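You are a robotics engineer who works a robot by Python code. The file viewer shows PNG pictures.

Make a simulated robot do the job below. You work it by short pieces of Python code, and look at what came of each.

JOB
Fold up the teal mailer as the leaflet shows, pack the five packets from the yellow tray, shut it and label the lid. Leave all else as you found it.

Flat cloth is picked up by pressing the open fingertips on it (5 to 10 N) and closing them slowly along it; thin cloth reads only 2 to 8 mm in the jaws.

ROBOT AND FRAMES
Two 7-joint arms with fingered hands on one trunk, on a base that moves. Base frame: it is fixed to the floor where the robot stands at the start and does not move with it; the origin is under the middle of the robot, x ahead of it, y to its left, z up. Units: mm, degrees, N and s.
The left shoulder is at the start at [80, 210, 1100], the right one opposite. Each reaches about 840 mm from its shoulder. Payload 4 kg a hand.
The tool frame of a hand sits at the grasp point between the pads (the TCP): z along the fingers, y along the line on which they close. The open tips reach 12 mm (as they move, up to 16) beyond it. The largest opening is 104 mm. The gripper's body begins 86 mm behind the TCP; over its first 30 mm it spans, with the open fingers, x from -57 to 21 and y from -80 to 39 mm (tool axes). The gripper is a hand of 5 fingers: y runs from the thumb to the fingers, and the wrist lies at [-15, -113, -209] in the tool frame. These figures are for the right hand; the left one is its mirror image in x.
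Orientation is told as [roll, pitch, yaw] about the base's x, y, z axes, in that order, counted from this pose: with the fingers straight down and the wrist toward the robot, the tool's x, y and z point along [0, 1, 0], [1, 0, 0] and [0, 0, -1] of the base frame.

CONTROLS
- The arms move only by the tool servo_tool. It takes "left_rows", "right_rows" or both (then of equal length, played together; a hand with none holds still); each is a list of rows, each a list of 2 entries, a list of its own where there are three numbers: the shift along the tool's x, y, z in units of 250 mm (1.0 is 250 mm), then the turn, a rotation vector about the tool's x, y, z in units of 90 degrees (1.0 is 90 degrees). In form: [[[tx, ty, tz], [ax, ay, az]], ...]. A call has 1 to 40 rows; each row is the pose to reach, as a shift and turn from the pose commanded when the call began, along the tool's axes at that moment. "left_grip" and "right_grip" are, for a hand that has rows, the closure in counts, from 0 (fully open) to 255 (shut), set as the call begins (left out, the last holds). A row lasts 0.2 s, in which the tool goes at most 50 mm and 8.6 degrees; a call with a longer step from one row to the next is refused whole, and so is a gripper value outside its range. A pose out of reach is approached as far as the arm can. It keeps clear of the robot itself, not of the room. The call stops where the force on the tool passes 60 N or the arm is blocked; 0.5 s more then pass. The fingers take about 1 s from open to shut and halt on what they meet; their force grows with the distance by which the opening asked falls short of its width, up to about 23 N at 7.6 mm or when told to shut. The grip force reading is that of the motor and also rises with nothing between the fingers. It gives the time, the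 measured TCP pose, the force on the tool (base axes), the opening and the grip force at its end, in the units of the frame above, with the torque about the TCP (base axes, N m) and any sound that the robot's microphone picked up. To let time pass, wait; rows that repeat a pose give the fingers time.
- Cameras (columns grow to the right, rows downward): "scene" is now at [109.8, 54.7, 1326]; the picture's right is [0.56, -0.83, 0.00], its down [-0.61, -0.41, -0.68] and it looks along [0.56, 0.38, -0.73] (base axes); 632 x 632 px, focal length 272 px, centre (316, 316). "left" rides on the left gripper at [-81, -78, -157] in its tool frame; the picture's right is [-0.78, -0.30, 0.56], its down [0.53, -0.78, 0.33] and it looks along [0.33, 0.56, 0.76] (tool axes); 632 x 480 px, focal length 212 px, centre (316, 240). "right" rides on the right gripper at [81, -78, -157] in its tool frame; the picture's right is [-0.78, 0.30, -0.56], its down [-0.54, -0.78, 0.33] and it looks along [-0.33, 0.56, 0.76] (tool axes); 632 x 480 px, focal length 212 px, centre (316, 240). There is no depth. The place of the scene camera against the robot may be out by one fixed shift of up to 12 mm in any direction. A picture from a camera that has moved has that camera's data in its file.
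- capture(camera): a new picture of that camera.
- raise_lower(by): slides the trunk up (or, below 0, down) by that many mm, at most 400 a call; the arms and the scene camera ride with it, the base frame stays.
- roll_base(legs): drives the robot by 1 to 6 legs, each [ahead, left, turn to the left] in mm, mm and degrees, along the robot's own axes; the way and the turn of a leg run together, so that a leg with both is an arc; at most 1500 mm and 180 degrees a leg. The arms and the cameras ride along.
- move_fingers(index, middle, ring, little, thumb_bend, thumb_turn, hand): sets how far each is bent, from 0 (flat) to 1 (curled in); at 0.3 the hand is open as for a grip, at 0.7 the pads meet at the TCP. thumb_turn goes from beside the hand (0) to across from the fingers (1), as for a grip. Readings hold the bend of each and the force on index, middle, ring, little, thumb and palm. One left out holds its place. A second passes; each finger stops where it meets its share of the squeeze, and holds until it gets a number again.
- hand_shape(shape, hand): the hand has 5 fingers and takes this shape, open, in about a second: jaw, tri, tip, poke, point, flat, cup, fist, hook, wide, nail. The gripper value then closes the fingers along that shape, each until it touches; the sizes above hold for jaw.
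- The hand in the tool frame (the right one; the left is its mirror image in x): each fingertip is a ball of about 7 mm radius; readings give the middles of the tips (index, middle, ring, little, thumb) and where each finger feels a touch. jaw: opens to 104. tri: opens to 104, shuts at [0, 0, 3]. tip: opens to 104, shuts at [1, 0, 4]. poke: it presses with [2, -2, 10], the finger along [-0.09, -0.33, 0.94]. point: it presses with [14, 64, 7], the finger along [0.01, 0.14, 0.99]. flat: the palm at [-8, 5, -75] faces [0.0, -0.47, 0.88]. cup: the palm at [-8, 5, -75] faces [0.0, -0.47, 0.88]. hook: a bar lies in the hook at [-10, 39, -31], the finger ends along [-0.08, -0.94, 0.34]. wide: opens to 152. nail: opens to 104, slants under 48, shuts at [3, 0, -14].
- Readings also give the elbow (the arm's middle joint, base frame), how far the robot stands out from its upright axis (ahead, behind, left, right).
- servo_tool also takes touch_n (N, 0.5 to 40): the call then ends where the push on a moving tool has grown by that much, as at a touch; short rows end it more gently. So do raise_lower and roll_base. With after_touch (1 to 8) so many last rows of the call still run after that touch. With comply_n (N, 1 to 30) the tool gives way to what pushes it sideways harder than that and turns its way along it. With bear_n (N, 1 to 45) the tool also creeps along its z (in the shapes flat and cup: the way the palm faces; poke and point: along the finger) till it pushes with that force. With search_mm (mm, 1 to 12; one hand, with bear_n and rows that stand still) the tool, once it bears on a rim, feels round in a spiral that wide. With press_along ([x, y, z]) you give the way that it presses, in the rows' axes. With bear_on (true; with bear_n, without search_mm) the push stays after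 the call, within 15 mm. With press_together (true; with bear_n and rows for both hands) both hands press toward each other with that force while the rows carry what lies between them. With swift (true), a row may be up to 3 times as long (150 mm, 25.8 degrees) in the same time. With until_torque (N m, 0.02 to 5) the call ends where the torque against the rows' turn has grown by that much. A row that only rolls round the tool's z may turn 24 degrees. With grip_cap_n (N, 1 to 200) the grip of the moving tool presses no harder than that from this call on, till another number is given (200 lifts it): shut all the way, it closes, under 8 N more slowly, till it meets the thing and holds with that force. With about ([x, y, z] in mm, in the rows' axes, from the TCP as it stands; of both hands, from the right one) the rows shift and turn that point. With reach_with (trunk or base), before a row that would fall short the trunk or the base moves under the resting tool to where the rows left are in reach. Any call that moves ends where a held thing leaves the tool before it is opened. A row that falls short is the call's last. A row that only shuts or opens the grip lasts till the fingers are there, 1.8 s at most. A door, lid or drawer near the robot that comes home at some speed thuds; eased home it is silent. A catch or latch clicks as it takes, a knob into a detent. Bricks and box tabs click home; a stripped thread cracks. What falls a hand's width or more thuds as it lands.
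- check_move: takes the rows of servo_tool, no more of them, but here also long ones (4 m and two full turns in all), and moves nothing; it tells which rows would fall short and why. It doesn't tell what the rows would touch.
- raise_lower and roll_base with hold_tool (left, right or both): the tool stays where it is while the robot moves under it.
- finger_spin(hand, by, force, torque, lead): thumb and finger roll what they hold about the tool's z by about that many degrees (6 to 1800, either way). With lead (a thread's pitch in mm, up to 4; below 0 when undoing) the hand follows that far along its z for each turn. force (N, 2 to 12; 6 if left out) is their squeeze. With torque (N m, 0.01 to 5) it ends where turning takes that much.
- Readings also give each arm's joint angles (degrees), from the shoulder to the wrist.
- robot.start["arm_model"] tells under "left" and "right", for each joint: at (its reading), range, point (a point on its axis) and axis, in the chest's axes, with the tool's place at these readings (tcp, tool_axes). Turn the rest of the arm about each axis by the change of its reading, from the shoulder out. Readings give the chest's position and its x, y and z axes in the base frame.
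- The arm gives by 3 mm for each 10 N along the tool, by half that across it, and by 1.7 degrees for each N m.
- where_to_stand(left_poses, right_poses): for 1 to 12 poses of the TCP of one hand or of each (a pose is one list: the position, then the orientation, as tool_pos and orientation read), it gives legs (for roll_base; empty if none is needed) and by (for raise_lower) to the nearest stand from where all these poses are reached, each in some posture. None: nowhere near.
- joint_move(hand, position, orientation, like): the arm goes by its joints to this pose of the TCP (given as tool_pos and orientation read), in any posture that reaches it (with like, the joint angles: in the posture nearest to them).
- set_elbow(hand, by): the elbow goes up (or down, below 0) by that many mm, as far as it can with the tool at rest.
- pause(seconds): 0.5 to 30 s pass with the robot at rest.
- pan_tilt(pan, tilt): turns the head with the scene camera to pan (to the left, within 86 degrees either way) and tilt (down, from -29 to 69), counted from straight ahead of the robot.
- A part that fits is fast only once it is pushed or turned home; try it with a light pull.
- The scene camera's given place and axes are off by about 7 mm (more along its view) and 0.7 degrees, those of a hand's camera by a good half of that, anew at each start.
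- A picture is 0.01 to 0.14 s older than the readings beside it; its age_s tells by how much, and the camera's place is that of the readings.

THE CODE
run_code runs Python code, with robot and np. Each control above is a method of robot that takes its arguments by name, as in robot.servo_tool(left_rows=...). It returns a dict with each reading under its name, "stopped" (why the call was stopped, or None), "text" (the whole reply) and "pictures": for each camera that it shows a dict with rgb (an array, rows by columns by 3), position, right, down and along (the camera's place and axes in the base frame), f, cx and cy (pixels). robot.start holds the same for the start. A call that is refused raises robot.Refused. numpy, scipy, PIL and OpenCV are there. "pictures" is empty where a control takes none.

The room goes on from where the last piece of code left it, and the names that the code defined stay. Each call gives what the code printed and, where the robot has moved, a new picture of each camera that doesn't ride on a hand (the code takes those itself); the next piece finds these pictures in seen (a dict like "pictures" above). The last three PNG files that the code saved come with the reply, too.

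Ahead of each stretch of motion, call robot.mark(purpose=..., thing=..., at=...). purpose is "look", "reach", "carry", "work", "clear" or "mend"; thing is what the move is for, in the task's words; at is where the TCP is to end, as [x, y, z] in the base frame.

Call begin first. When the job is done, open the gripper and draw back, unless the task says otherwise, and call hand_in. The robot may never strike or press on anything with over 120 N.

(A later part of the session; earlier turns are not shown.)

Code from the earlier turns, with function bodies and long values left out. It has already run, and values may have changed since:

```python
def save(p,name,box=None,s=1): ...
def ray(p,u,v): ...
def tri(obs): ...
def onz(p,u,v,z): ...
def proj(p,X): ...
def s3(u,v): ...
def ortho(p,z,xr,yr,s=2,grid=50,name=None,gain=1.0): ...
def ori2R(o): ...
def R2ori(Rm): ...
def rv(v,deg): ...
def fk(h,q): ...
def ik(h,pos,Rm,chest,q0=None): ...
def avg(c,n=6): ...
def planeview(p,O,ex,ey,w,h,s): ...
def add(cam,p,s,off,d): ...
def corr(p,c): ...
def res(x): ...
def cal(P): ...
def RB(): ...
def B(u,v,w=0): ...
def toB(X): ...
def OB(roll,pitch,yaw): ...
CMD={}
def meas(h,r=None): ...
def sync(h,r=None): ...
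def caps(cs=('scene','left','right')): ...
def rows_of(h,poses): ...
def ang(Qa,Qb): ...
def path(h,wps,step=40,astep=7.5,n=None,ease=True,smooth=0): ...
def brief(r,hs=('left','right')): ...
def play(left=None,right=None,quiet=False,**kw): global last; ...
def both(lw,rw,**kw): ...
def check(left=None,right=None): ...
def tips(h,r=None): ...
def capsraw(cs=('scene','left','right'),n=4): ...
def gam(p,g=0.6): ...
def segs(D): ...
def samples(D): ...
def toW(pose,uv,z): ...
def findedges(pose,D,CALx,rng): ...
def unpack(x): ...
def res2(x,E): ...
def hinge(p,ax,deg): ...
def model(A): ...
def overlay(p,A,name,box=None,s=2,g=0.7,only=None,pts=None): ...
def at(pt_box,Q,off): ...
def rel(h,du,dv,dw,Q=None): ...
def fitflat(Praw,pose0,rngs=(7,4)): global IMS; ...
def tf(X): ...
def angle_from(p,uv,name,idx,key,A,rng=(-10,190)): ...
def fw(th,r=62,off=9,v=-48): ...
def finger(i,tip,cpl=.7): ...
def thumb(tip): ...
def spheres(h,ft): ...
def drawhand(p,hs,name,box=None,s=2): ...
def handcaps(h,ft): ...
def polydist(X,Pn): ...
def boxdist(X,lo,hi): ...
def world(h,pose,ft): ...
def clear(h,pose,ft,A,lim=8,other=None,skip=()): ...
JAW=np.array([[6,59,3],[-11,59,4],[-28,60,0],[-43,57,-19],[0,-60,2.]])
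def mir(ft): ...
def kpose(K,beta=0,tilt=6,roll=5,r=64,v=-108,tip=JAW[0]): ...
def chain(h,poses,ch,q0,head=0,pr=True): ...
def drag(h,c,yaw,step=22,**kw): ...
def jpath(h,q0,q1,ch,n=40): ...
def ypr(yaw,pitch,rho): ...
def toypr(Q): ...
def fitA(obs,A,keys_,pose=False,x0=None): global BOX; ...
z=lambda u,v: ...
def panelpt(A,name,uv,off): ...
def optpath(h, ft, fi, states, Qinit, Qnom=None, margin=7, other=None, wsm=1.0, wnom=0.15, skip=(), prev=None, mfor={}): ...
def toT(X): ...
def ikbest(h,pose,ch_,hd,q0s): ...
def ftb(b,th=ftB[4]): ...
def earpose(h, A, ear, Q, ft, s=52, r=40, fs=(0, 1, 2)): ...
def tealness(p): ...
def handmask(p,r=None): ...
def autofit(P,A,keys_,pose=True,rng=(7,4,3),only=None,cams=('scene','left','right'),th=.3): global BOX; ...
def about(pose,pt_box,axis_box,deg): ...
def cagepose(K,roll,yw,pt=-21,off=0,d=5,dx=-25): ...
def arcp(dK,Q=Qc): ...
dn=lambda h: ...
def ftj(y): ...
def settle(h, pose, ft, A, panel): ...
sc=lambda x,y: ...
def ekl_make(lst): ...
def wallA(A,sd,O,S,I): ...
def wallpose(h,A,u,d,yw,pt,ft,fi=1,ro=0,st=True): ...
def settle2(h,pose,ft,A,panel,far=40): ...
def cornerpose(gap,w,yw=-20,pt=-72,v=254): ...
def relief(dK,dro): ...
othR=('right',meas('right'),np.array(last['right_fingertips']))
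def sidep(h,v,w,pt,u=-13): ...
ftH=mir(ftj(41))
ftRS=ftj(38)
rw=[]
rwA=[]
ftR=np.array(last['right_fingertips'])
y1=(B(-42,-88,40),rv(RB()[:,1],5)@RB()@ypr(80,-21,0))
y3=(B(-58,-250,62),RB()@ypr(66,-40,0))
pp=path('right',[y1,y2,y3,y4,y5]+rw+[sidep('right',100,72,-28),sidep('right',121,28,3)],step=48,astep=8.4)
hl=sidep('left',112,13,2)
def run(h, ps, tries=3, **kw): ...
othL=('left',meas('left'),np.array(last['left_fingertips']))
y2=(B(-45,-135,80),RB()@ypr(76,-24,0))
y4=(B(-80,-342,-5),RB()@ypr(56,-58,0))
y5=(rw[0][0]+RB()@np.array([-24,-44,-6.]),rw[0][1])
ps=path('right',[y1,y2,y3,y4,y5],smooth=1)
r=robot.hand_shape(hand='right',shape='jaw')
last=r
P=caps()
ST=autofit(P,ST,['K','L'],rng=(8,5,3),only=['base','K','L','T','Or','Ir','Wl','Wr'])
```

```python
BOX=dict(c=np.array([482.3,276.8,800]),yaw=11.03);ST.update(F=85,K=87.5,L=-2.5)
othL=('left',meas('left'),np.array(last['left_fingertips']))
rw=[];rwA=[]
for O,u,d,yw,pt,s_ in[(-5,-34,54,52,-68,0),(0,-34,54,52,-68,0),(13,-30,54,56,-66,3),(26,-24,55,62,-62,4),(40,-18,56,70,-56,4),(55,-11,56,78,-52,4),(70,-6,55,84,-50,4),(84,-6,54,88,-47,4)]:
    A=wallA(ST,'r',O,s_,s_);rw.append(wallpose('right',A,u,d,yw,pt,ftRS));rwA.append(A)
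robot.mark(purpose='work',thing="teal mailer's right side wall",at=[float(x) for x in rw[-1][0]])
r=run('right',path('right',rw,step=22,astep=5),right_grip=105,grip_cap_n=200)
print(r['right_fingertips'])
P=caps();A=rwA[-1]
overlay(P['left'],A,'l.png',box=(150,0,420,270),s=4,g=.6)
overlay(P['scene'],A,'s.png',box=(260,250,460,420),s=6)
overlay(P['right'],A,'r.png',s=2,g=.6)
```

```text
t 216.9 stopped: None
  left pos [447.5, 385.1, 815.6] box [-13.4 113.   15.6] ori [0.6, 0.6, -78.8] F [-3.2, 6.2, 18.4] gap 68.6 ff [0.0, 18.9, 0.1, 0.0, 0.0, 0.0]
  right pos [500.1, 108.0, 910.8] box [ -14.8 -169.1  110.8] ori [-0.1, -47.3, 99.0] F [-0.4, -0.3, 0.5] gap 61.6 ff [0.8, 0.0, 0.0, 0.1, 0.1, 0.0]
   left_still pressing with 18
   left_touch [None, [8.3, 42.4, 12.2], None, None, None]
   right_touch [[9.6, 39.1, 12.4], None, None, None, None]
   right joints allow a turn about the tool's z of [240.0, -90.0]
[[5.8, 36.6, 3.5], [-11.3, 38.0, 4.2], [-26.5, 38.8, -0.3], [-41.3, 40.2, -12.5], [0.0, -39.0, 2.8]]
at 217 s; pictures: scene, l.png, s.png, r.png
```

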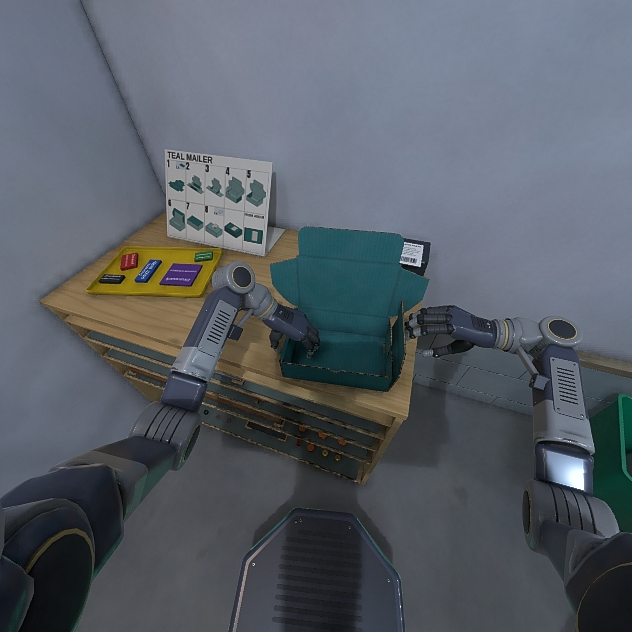

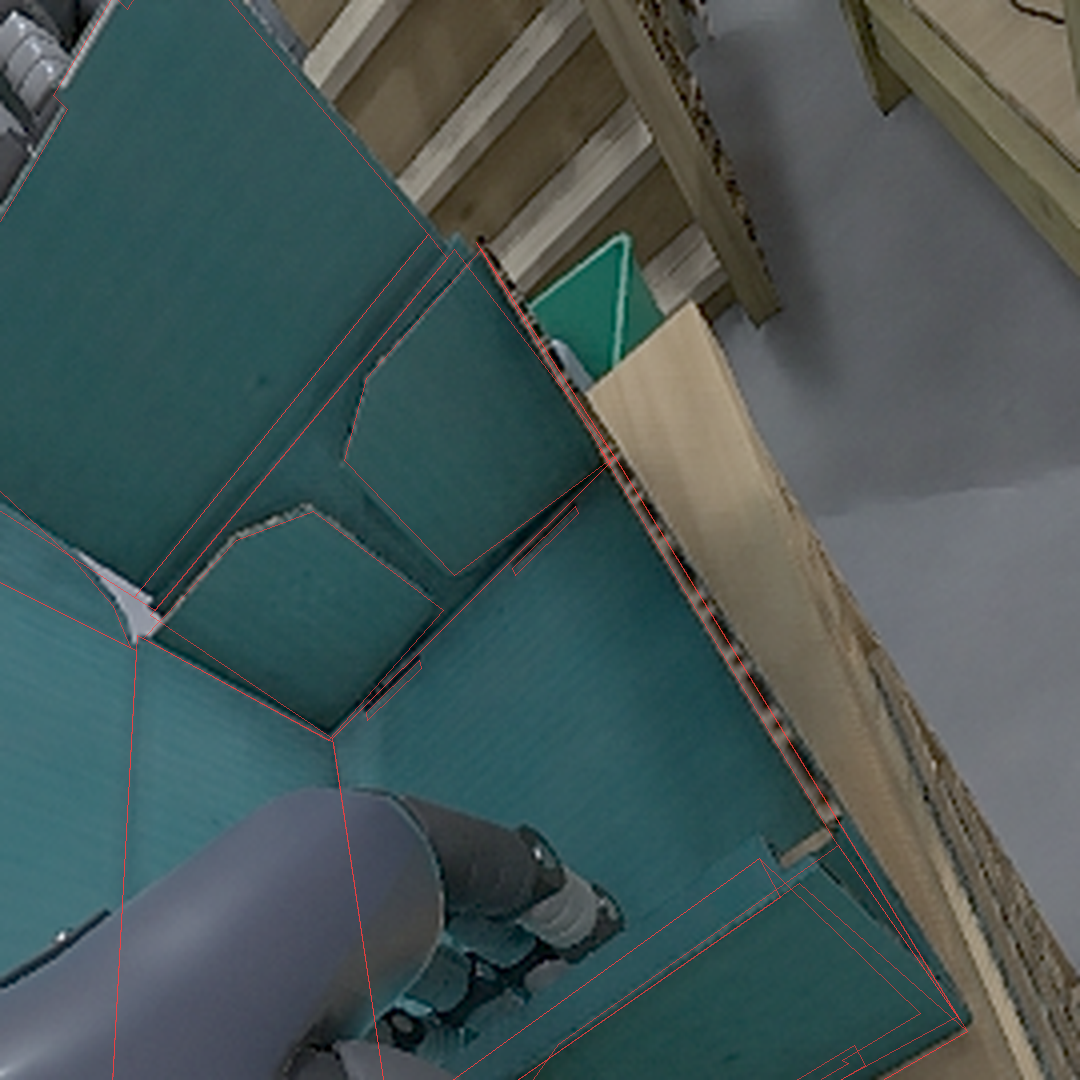

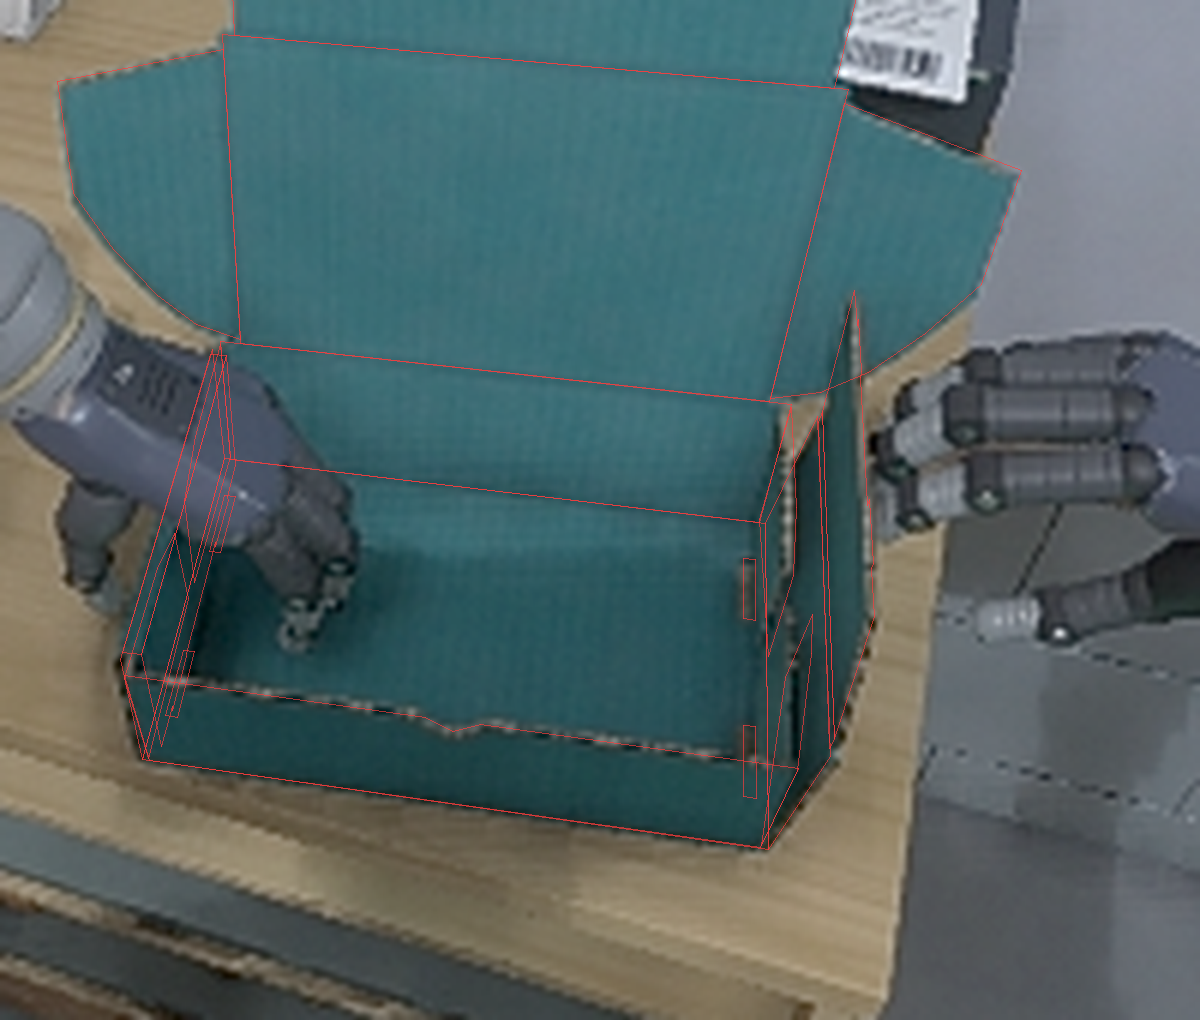

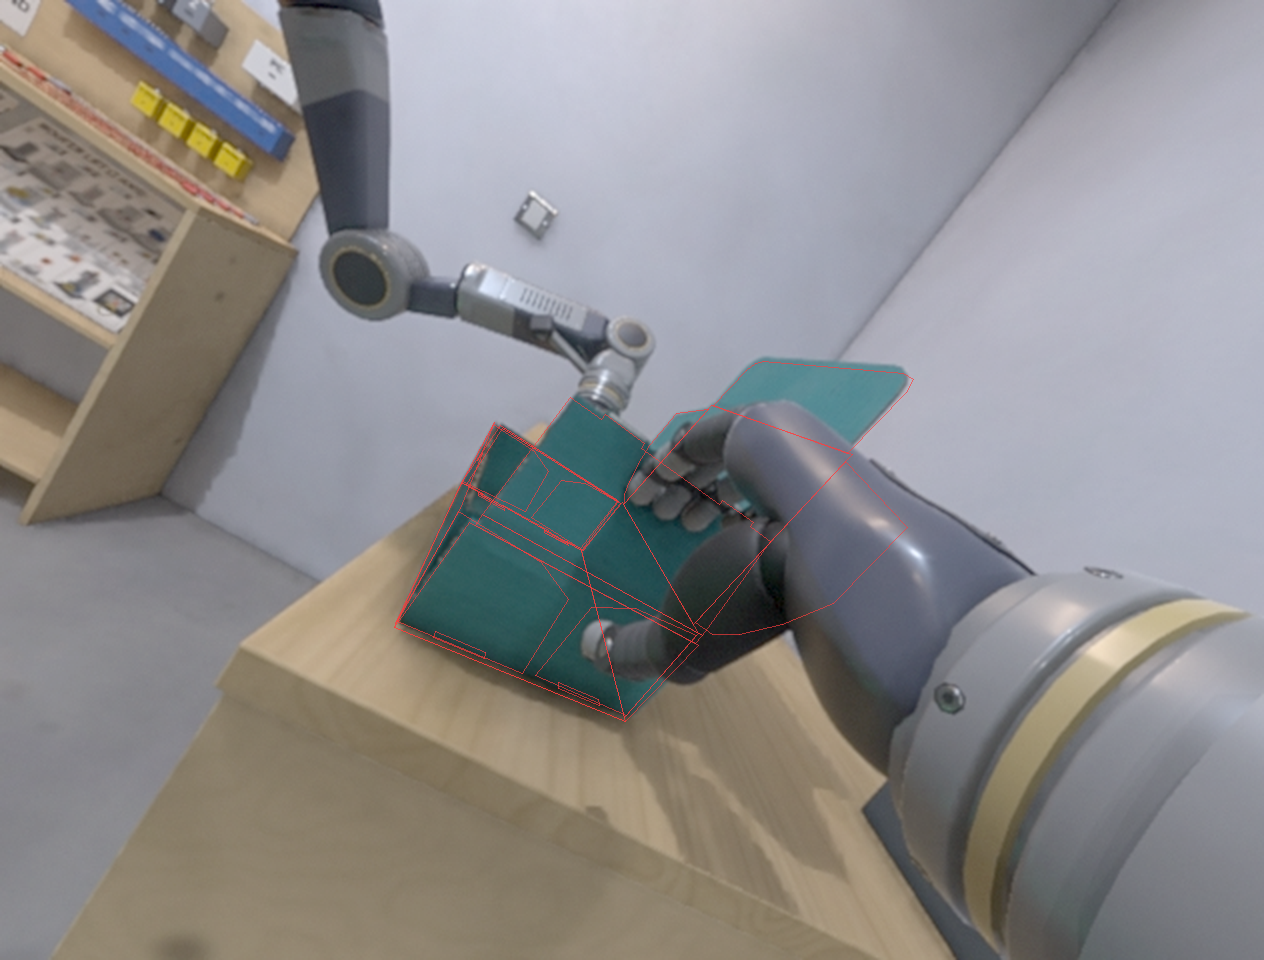

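```python
BOX=dict(c=np.array([482.5,278.0,800]),yaw=11.03);sync('right');ftRS=np.array(last['right_fingertips'])
ro_=[]
for O,S_,I_,d,pt in[(92,8,8,54,-46),(93,24,14,53,-42),(93,42,22,52,-36),(92,58,32,51,-28)]:
    ro_.append(wallpose('right',wallA(ST,'r',O,S_,I_),-4,d,90,pt,ftRS))
robot.mark(purpose='work',thing="teal mailer's right inner wall",at=[float(x) for x in B(-14,-121,28)])
r=run('right',path('right',ro_,step=14,astep=5))
print(toB(tips('right')))
if max(r['right_finger forces'])<4:
    rp=[sidep('right',100,56,-21),sidep('right',103.5,44,-14),sidep('right',110,35,-7),sidep('right',114,32,-4)]
    r=run('right',path('right',rp,n=10,ease=False,step=10,astep=20),right_grip=255,grip_cap_n=5)
    print(toB(tips('right')),r['right_grasp_force'])
P=caps();A=wallA(ST,'r',90,95,65)
overlay(P['left'],A,'l.png',box=(150,0,420,270),s=4,g=.6)
overlay(P['scene'],A,'s.png',box=(320,300,440,410),s=9,g=.55)
```

```text
t 219.0 stopped: None
  left pos [447.5, 385.1, 815.3] box [-13.9 111.8  15.3] ori [0.6, 0.6, -78.8] F [-3.3, 5.4, 18.3] gap 68.7 ff [0.0, 18.5, 0.0, 0.0, 0.0, 0.0]
  right pos [486.8, 177.9, 872.7] box [-14.9 -99.1  72.7] ori [-0.3, -27.9, 101.4] F [0.8, -0.5, 2.4] gap 62.6 ff [0.1, 1.7, 0.0, 0.0, 0.5, 0.0]
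   left_still pressing with 18
   left_touch [None, [7.3, 41.6, 12.2], None, None, None]
   right_touch [None, [-10.3, 37.9, 12.2], None, None, [-0.8, -33.5, 7.1]]
   right joints allow a turn about the tool's z of [150.0, -110.0]
[[ -21.6  -63.2   86.5]
 [  -4.3  -62.6   87.5]
 [  11.3  -64.8   91.2]
 [  26.1  -69.2  102.7]
 [ -14.7 -132.2   52. ]]
t 221.5 stopped: None
  left pos [447.5, 385.0, 815.4] box [-13.9 111.7  15.4] ori [0.5, 0.4, -78.8] F [-3.1, 4.7, 18.2] gap 68.7 ff [0.0, 18.5, 0.1, 0.0, 0.0, 0.0]
  right pos [491.7, 165.7, 834.0] box [ -12.5 -112.    34. ] ori [-0.1, -3.8, 100.9] F [0.4, 0.7, 1.8] gap 31.8 ff [2.6, 0.0, 0.0, 0.0, 0.7, 0.0]
   left_still pressing with 18
   left_touch [None, [7.8, 42.0, 12.1], None, None, None]
   right_touch [[6.0, 15.4, 4.7], None, None, None, [-0.4, -13.5, 1.8]]
   right joints allow a turn about the tool's z of [140.0, -120.0]
[[ -18.   -91.2   30.8]
 [  -1.4  -89.6   32.6]
 [  14.3  -86.9   36.3]
 [  30.5  -93.8   47.5]
 [ -11.9 -132.8   30.7]] 4.4
at 222 s; pictures: scene, l.png, s.png
```

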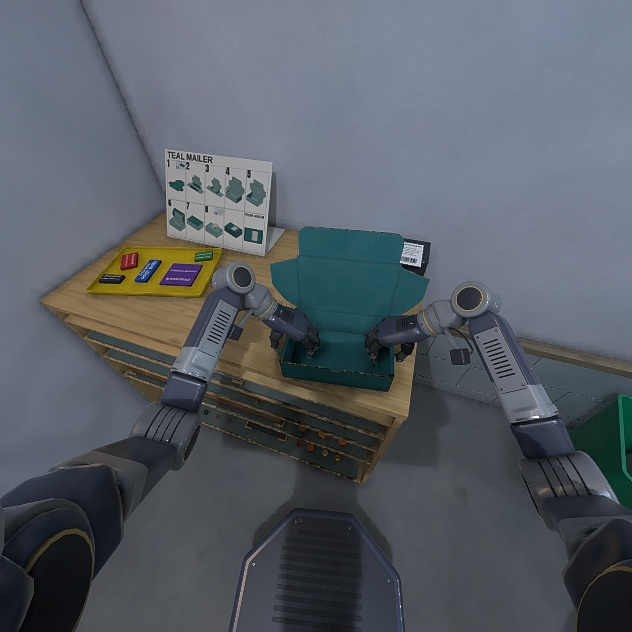

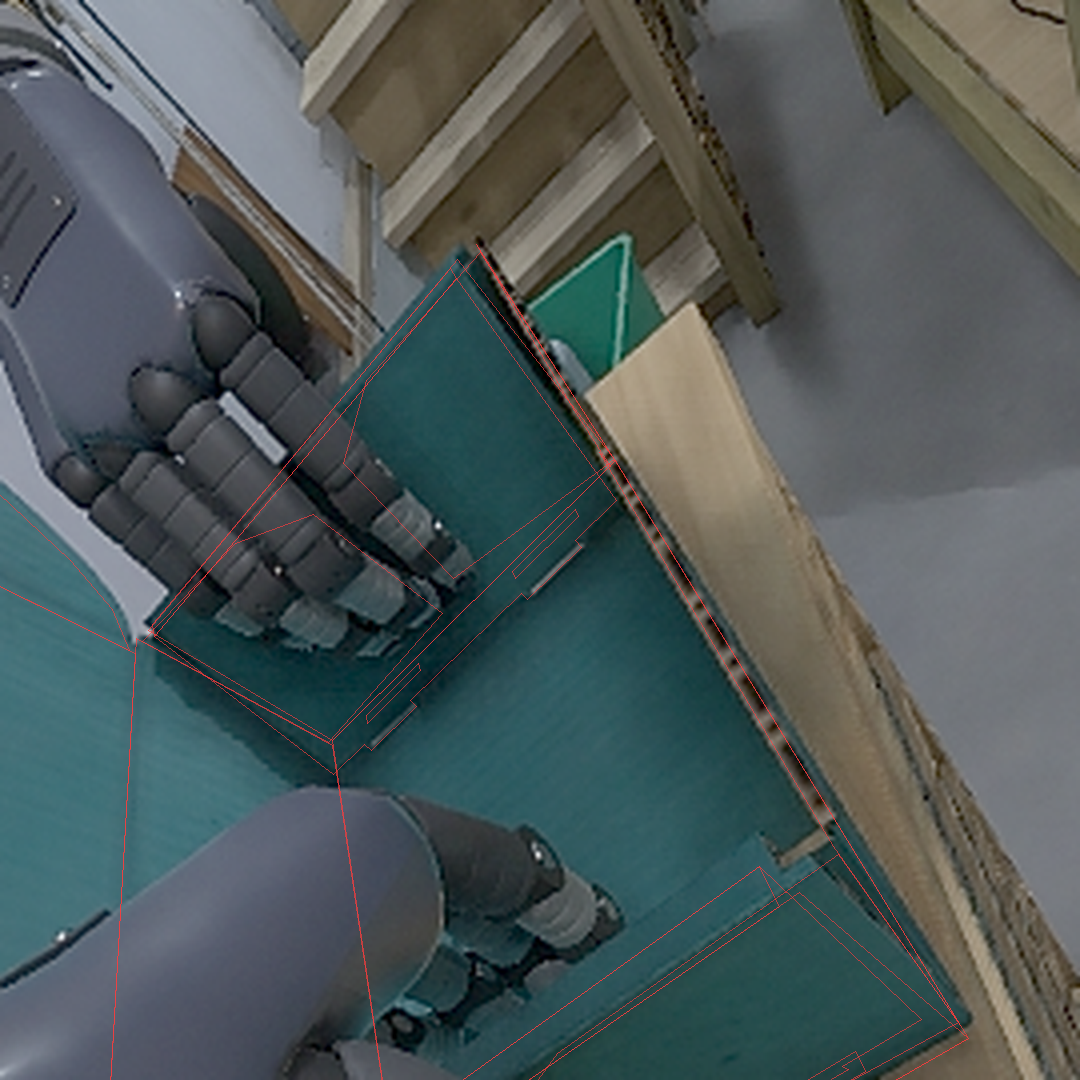

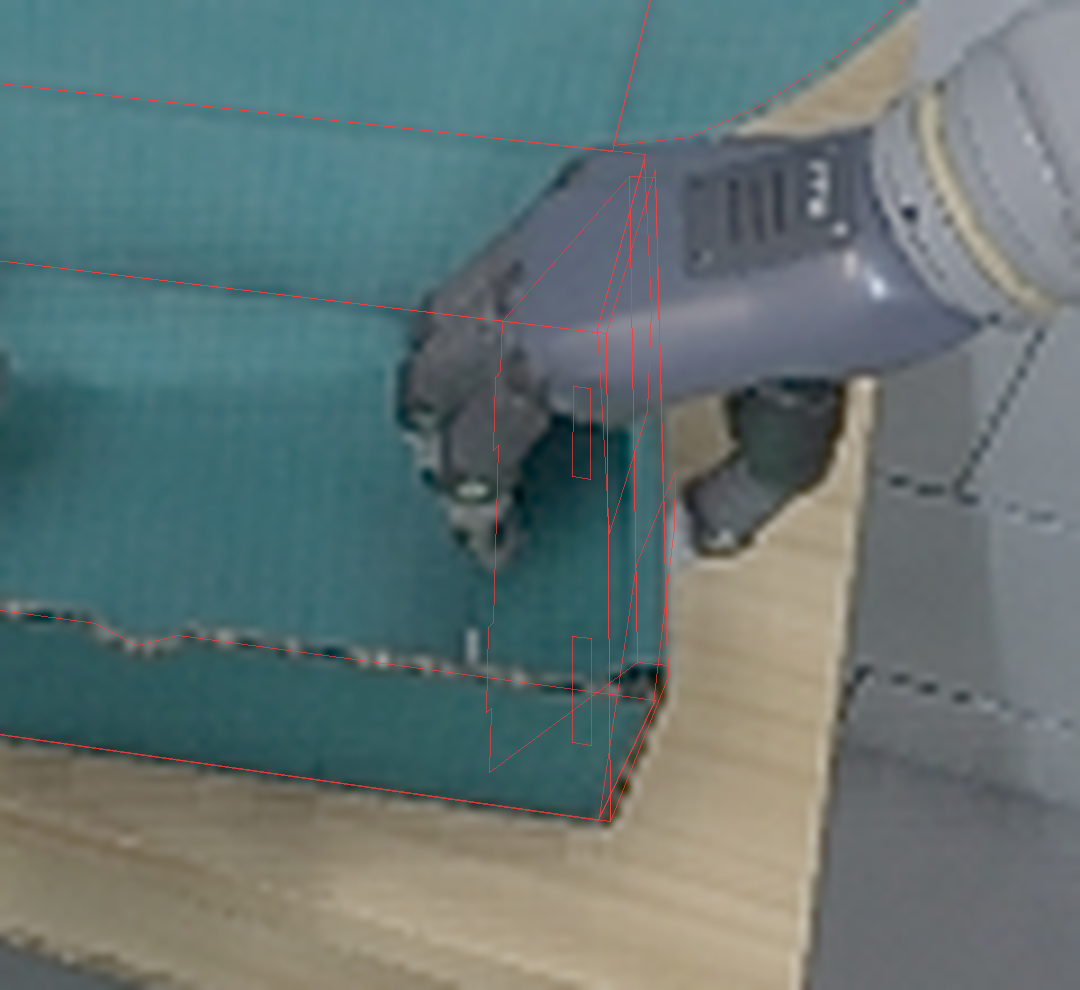

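```python
ps=path('right',[sidep('right',119,33,-8),sidep('right',122,33.5,-12)],n=4,ease=False)
r=run('right',ps+[ps[-1]]*3,right_grip=255,grip_cap_n=200)
print(toB(tips('right')),r['right_grasp_force'])
if r['right_finger_gap']<12:
    ps=path('right',[sidep('right',122.5,30,-4),sidep('right',122.5,27,3)],n=4,ease=False)
    r=run('right',ps+[ps[-1]]*2);print(toB(tips('right')))
P=caps();A=wallA(ST,'r',90,90,90)
overlay(P['left'],None,'l.png',box=(150,0,420,270),s=4,g=.6)
overlay(P['scene'],A,'s.png',box=(260,290,440,410),s=7,g=.55)
```

```text
t 224.2 stopped: None
  left pos [450.8, 382.3, 814.4] box [-11.2 108.4  14.4] ori [0.7, 0.2, -78.8] F [1.1, -0.8, 17.7] gap 70.2 ff [0.0, 17.3, 0.1, 0.1, 0.0, 0.0]
  right pos [494.7, 153.1, 832.7] box [ -11.9 -124.9   32.7] ori [-0.1, -11.6, 100.8] F [1.5, -4.5, -3.0] gap 15.0 ff [8.7, 2.6, 0.0, 0.8, 16.6, 0.1]
   left_mean force [0.03, 1.1, 17.74]
   left_still pressing with 18
   left_touch [None, [10.4, 44.8, 11.9], None, None, None]
   right_mean force [0.87, -2.82, -2.8]
   right_touch [[7.1, 7.3, 3.0], [-10.8, 6.8, 1.3], None, [-42.3, 8.3, -12.7], [1.4, -7.7, 2.2]]
   right joints allow a turn about the tool's z of [150.0, -120.0]
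[[ -18.4 -112.5   32. ]
 [  -1.1 -112.1   32.2]
 [  15.7 -109.2   37. ]
 [  30.4 -113.9   47.8]
 [ -13.5 -137.    28.4]] 22.7
at 224 s; pictures: scene, l.png, s.png
```

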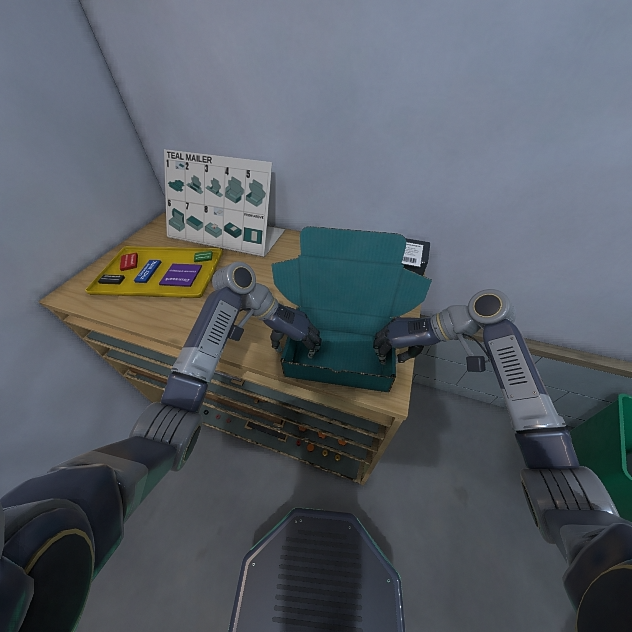

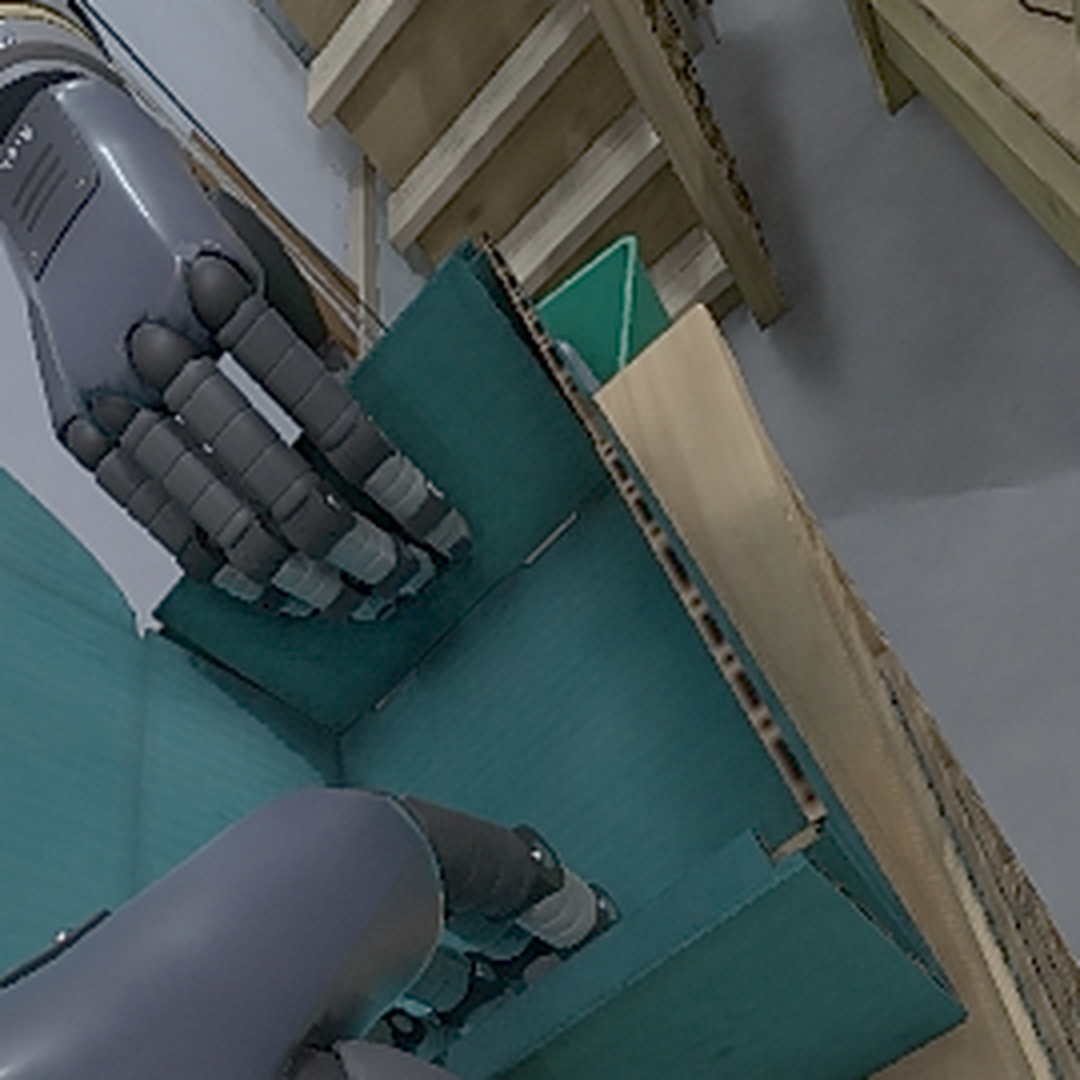

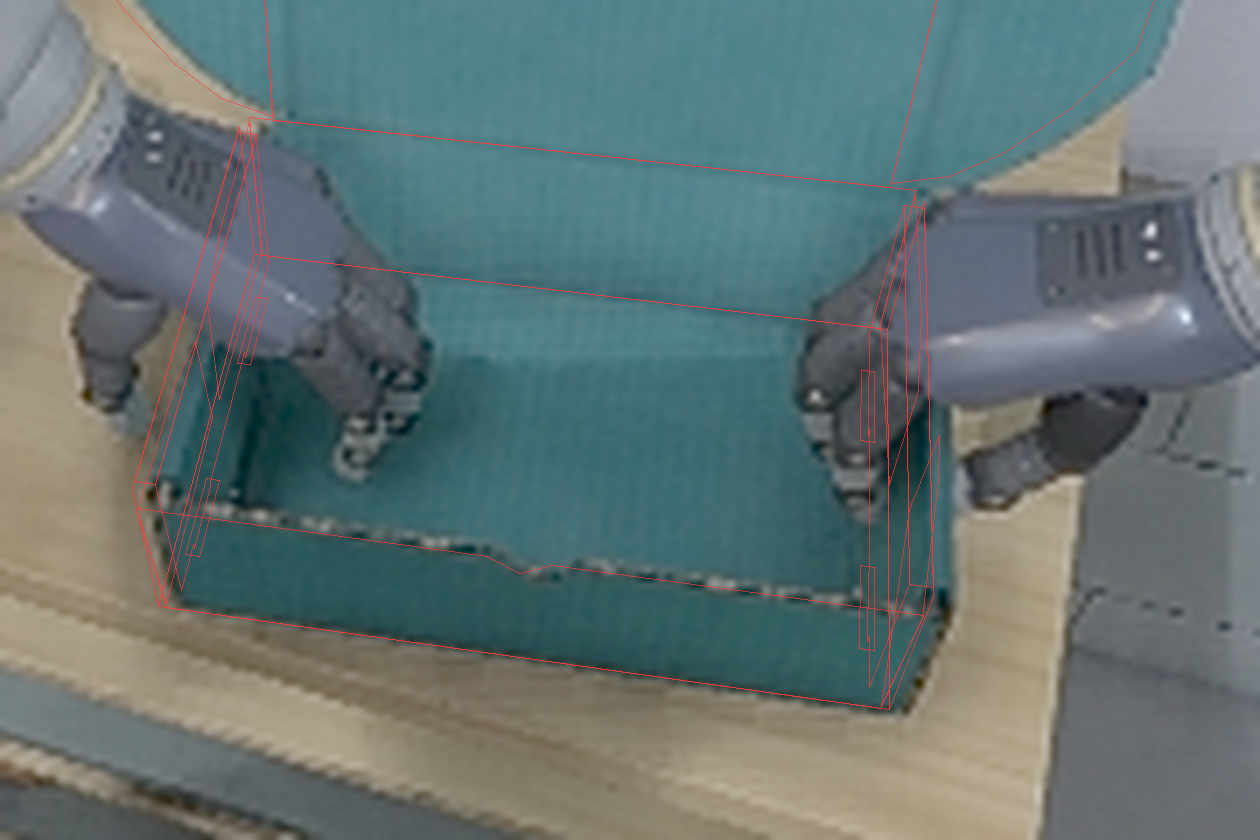

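```python
ps=path('right',[sidep('right',125,32.5,-16),sidep('right',126.5,32.5,-20)],n=3,ease=False)
r=run('right',ps+[ps[-1]]*3,right_grip=255)
print(toB(tips('right')),r['right_grasp_force'])
P=caps()
ST=autofit(P,wallA(ST,'r',90,90,90),['K','L'],rng=(6,4,3),only=['base','K','L','T','Wl','Wr','F'])
overlay(P['left'],None,'l.png',box=(150,0,420,270),s=4,g=.6)
overlay(P['scene'],ST,'s.png',box=(260,290,440,410),s=7,g=.55)
```

```text
t 226.0 stopped: None
  left pos [450.2, 382.4, 815.5] box [-11.7 108.7  15.5] ori [0.6, 0.1, -79.0] F [-1.2, -2.8, 18.1] gap 69.9 ff [5.0, 13.5, 0.0, 0.1, 0.0, 0.0]
  right pos [493.8, 153.6, 833.8] box [ -12.7 -124.3   33.8] ori [0.1, -19.2, 101.1] F [0.5, 6.9, 0.5] gap 9.5 ff [13.5, 5.2, 0.2, 5.3, 18.1, 0.0]
   left_mean force [0.1, -2.21, 18.73]
   left_still pressing with 18
   left_touch [[-10.1, 45.2, 12.1], [12.3, 41.7, 11.6], None, None, None]
   right_mean force [0.28, 6.26, -0.27]
   right_touch [[8.5, 6.1, 2.5], [-10.5, 6.6, 1.8], None, [-42.6, 11.2, -14.0], [1.0, -4.4, 2.2]]
   right joints allow a turn about the tool's z of [150.0, -110.0]
[[ -21.1 -113.4   33. ]
 [  -2.1 -113.    33.6]
 [  14.1 -111.5   39.8]
 [  29.9 -114.8   50.5]
 [ -13.4 -132.    30.1]] 22.9
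{'K': 88.3, 'L': -2.1} [484.4 276.3 800. ] 10.27 n {'scene': 65, 'left': 42, 'right': 73} {'base': 26, 'F': 51, 'T': 34, 'Wl': 26, 'Wr': 42, 'L': 1} med err 0.64
at 226 s; pictures: scene, l.png, s.png
```

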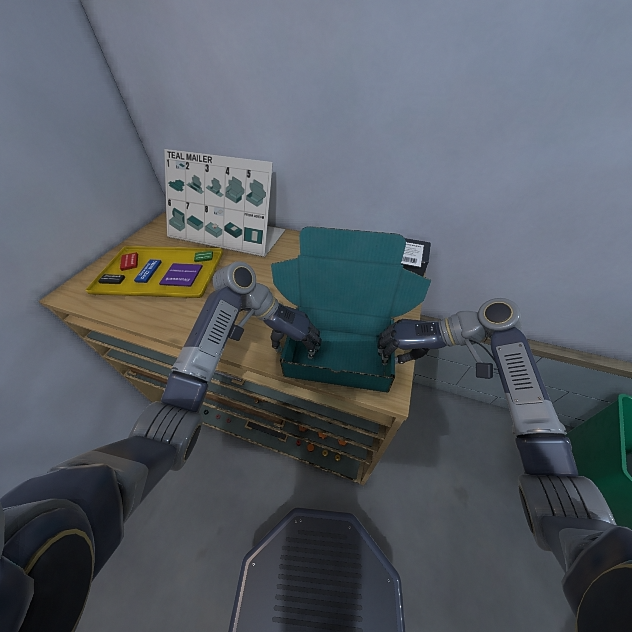

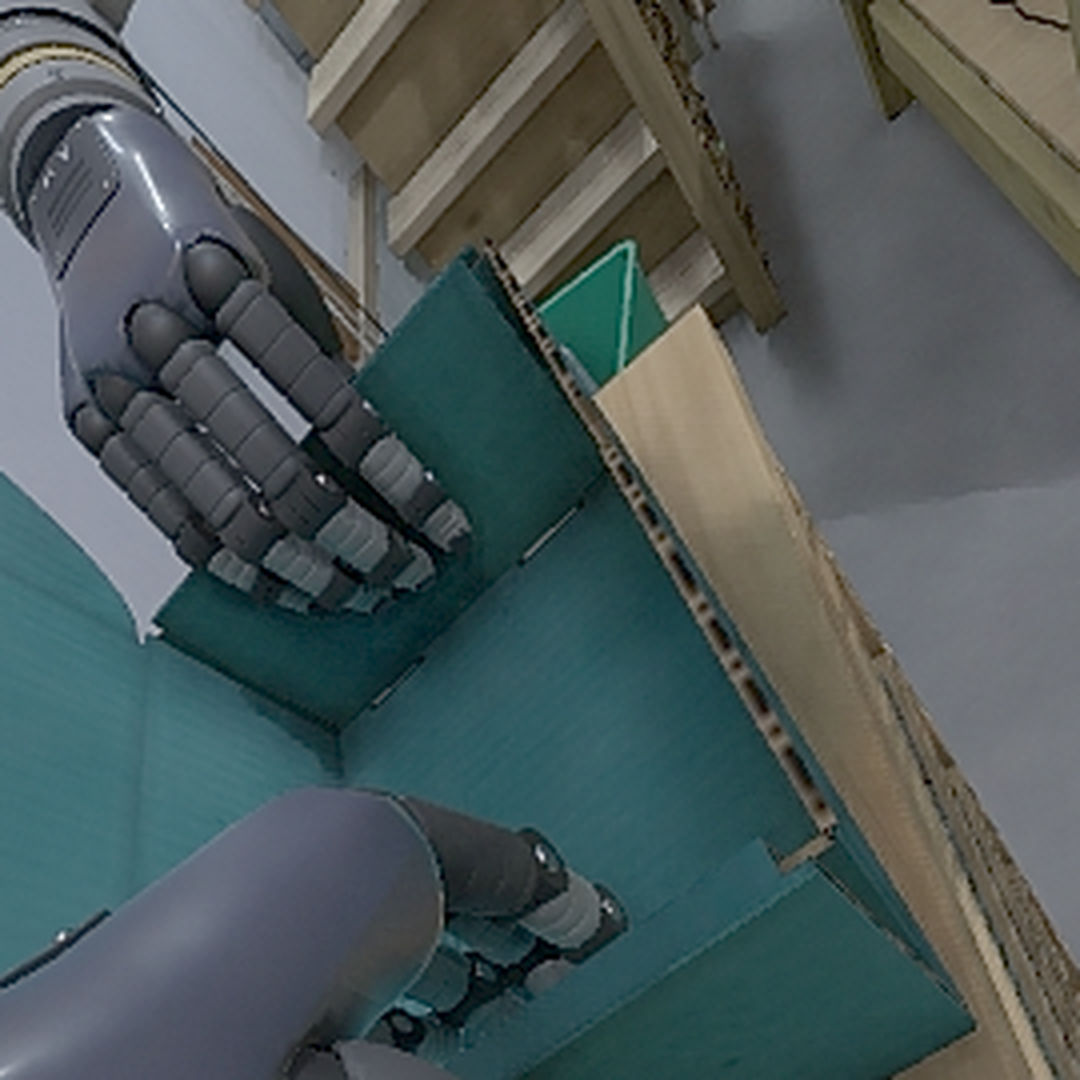

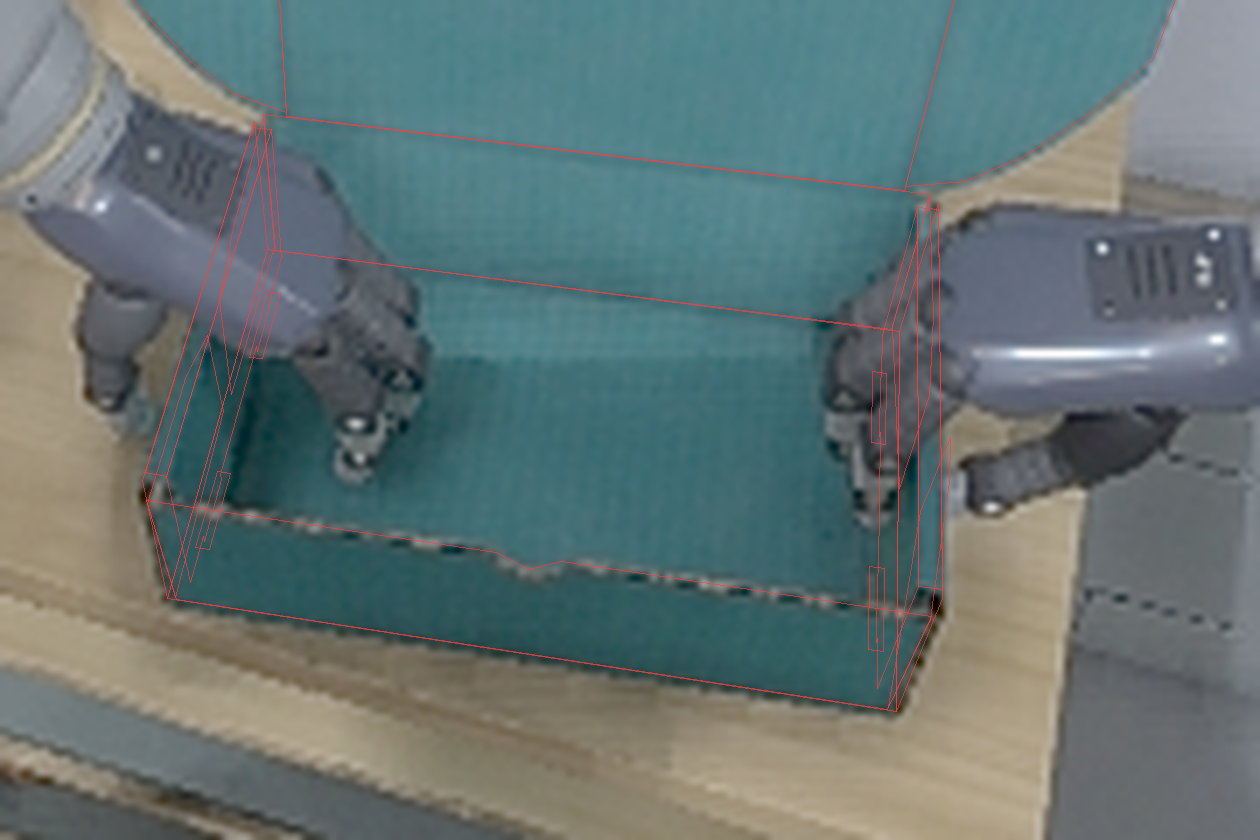

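```python
import inspect
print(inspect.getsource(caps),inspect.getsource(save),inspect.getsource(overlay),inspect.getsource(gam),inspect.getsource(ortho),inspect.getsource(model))
P=caps()
print(last['text'])
save(P['scene']['rgb'],'s.png') if False else None
```

```text
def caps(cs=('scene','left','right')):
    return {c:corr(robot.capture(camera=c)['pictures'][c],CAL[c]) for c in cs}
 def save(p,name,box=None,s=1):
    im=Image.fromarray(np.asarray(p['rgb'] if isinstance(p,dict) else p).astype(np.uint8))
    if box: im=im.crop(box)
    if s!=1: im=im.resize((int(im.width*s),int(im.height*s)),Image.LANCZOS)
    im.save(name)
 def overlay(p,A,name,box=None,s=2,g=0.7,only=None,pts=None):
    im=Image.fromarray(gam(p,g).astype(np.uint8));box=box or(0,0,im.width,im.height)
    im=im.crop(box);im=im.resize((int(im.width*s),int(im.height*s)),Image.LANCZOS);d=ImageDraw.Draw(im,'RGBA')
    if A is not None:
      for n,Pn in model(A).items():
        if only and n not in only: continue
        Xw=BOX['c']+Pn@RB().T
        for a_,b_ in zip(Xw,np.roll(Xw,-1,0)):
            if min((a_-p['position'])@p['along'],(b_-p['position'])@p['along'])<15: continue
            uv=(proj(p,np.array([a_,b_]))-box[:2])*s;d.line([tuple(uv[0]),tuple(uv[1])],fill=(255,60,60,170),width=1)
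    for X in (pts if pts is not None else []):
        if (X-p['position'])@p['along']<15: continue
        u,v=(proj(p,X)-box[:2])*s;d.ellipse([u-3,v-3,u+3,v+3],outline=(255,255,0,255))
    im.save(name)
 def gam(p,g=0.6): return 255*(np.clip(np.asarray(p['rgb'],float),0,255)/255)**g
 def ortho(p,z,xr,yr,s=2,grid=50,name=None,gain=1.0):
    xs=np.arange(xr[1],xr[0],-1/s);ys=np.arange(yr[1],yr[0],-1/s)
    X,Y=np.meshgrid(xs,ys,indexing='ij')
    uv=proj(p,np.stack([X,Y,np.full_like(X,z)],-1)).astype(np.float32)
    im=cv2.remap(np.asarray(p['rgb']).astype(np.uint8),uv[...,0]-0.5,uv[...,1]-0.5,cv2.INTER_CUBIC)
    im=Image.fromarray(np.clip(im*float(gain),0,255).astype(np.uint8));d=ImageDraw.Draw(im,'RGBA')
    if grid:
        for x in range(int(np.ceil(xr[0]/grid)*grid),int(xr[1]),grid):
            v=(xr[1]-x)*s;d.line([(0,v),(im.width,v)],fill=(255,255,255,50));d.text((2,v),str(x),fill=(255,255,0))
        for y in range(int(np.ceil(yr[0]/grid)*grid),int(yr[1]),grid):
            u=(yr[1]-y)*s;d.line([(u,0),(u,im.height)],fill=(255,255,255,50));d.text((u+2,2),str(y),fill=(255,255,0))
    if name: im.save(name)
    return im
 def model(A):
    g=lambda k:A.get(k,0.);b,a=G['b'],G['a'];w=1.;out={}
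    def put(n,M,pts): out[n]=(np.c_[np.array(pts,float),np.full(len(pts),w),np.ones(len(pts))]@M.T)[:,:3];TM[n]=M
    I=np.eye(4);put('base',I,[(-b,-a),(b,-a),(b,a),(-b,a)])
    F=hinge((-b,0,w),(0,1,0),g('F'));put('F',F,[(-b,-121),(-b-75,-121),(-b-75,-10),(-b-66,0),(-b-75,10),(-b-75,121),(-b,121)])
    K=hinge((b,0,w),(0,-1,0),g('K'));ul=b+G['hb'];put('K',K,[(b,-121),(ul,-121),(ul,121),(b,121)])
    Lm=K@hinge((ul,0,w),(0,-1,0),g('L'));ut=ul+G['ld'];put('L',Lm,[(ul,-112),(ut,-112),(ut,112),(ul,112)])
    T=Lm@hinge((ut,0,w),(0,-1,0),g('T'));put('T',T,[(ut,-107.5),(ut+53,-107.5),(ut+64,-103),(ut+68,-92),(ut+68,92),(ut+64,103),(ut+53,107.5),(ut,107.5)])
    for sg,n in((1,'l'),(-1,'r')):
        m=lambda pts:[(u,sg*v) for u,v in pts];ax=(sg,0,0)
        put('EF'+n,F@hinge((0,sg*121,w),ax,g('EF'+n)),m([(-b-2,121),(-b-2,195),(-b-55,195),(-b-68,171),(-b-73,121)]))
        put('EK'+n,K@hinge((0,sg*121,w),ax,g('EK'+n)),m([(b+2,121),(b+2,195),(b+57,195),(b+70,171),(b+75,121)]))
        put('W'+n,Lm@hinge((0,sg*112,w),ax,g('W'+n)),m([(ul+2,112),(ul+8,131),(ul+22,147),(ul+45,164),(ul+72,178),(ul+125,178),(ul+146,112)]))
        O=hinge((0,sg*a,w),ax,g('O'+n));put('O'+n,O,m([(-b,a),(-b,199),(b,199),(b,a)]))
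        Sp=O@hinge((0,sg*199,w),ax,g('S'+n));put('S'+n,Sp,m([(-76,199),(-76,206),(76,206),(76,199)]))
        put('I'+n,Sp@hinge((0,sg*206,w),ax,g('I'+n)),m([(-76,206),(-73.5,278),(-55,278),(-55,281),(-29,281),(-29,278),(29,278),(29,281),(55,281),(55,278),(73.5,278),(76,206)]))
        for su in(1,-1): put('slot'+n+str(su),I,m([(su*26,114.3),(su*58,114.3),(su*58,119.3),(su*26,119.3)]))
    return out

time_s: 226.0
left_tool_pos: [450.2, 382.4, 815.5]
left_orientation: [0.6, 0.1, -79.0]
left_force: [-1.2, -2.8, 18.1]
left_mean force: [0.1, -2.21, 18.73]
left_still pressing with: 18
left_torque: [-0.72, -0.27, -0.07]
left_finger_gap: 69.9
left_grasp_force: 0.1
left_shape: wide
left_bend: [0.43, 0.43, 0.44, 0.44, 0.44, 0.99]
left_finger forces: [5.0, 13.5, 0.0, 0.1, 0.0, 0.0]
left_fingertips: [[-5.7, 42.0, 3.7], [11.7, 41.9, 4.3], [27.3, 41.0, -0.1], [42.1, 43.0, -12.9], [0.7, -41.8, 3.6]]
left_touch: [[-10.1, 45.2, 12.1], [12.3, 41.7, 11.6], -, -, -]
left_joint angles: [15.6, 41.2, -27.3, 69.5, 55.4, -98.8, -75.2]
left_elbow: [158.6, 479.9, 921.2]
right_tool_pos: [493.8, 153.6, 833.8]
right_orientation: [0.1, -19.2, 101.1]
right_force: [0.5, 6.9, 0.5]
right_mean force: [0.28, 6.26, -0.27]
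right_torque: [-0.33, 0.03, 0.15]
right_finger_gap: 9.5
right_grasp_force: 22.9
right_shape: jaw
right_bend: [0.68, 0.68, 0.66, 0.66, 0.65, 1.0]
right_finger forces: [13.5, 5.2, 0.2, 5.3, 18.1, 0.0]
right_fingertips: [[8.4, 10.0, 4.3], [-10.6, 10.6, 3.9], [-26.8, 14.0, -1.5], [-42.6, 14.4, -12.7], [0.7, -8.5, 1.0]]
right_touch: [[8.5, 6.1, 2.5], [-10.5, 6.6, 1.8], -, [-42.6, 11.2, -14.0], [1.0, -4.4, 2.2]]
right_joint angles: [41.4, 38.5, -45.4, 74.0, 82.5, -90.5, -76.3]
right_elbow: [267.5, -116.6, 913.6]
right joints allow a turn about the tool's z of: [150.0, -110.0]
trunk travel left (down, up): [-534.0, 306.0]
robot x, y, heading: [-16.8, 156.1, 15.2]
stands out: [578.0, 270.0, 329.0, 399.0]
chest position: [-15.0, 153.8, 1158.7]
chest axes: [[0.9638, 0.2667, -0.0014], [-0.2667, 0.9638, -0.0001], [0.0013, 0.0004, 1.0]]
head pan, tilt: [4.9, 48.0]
at 226 s; pictures: none, as the robot has not moved
```

```python
BOX.update(c=np.array([482.5,278,800.]),yaw=11.03)
print(toB(CMD['right'][0]),toB(meas('right')[0]))
robot.mark(purpose='work',thing='right inner wall of the teal mailer',at=[float(x) for x in sidep('right',123,26,3)[0]])
ps=path('right',[sidep('right',124.5,30,-8),sidep('right',123.5,27,2)],step=3,astep=4,ease=False)
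print(len(ps))
r=run('right',ps)
```

```text
[ -13.  -126.5   32.5] [ -12.7 -124.3   33.8]
6
t 227.7 stopped: None
  left pos [449.8, 382.4, 815.5] box [-12.1 108.7  15.5] ori [0.7, 0.2, -78.7] F [2.7, -2.0, 17.9] gap 69.1 ff [4.6, 13.5, 0.1, 0.1, 0.0, 0.1]
  right pos [492.3, 155.0, 831.3] box [ -13.9 -122.6   31.3] ori [-0.3, 1.7, 101.2] F [-2.4, 1.4, 7.6] gap 8.9 ff [13.8, 6.6, 0.0, 0.1, 18.4, 0.1]
   left_still pressing with 18
   left_touch [[-8.8, 44.5, 12.5], [12.5, 42.0, 11.9], None, None, None]
   right_touch [[5.8, 4.7, 3.0], [-10.8, 4.8, 2.9], None, None, [0.6, -5.2, 0.4]]
   right joints allow a turn about the tool's z of [140.0, -130.0]
at 228 s; pictures: scene
```

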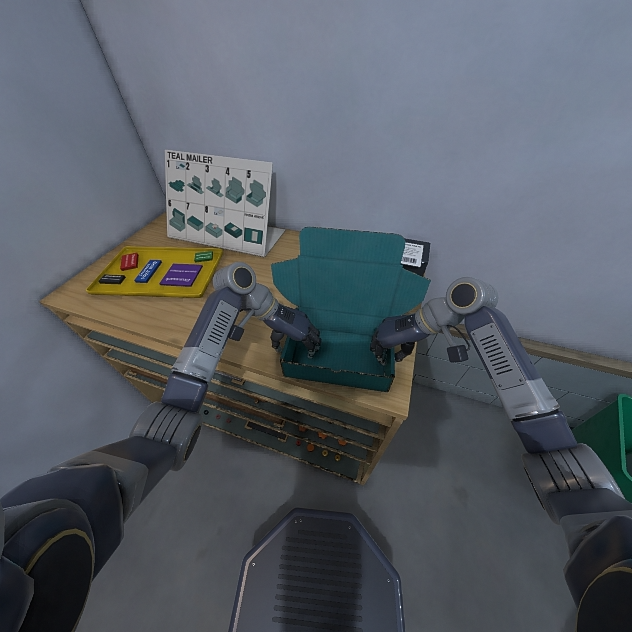

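```python
P=caps()
for c in('left','right'):
    save(gam(P[c],0.6),c+'.png',s=2)
overlay(P['scene'],ST,'s.png',box=(250,200,450,420),s=5)
print(toB(tips('right')))
```

```text
[[ -19.6 -113.4   27.9]
 [  -2.7 -113.6   29.8]
 [  13.3 -110.5   32. ]
 [  29.8 -109.4   42.2]
 [ -13.6 -133.2   29.6]]
at 228 s; pictures: left.png, right.png, s.png
```

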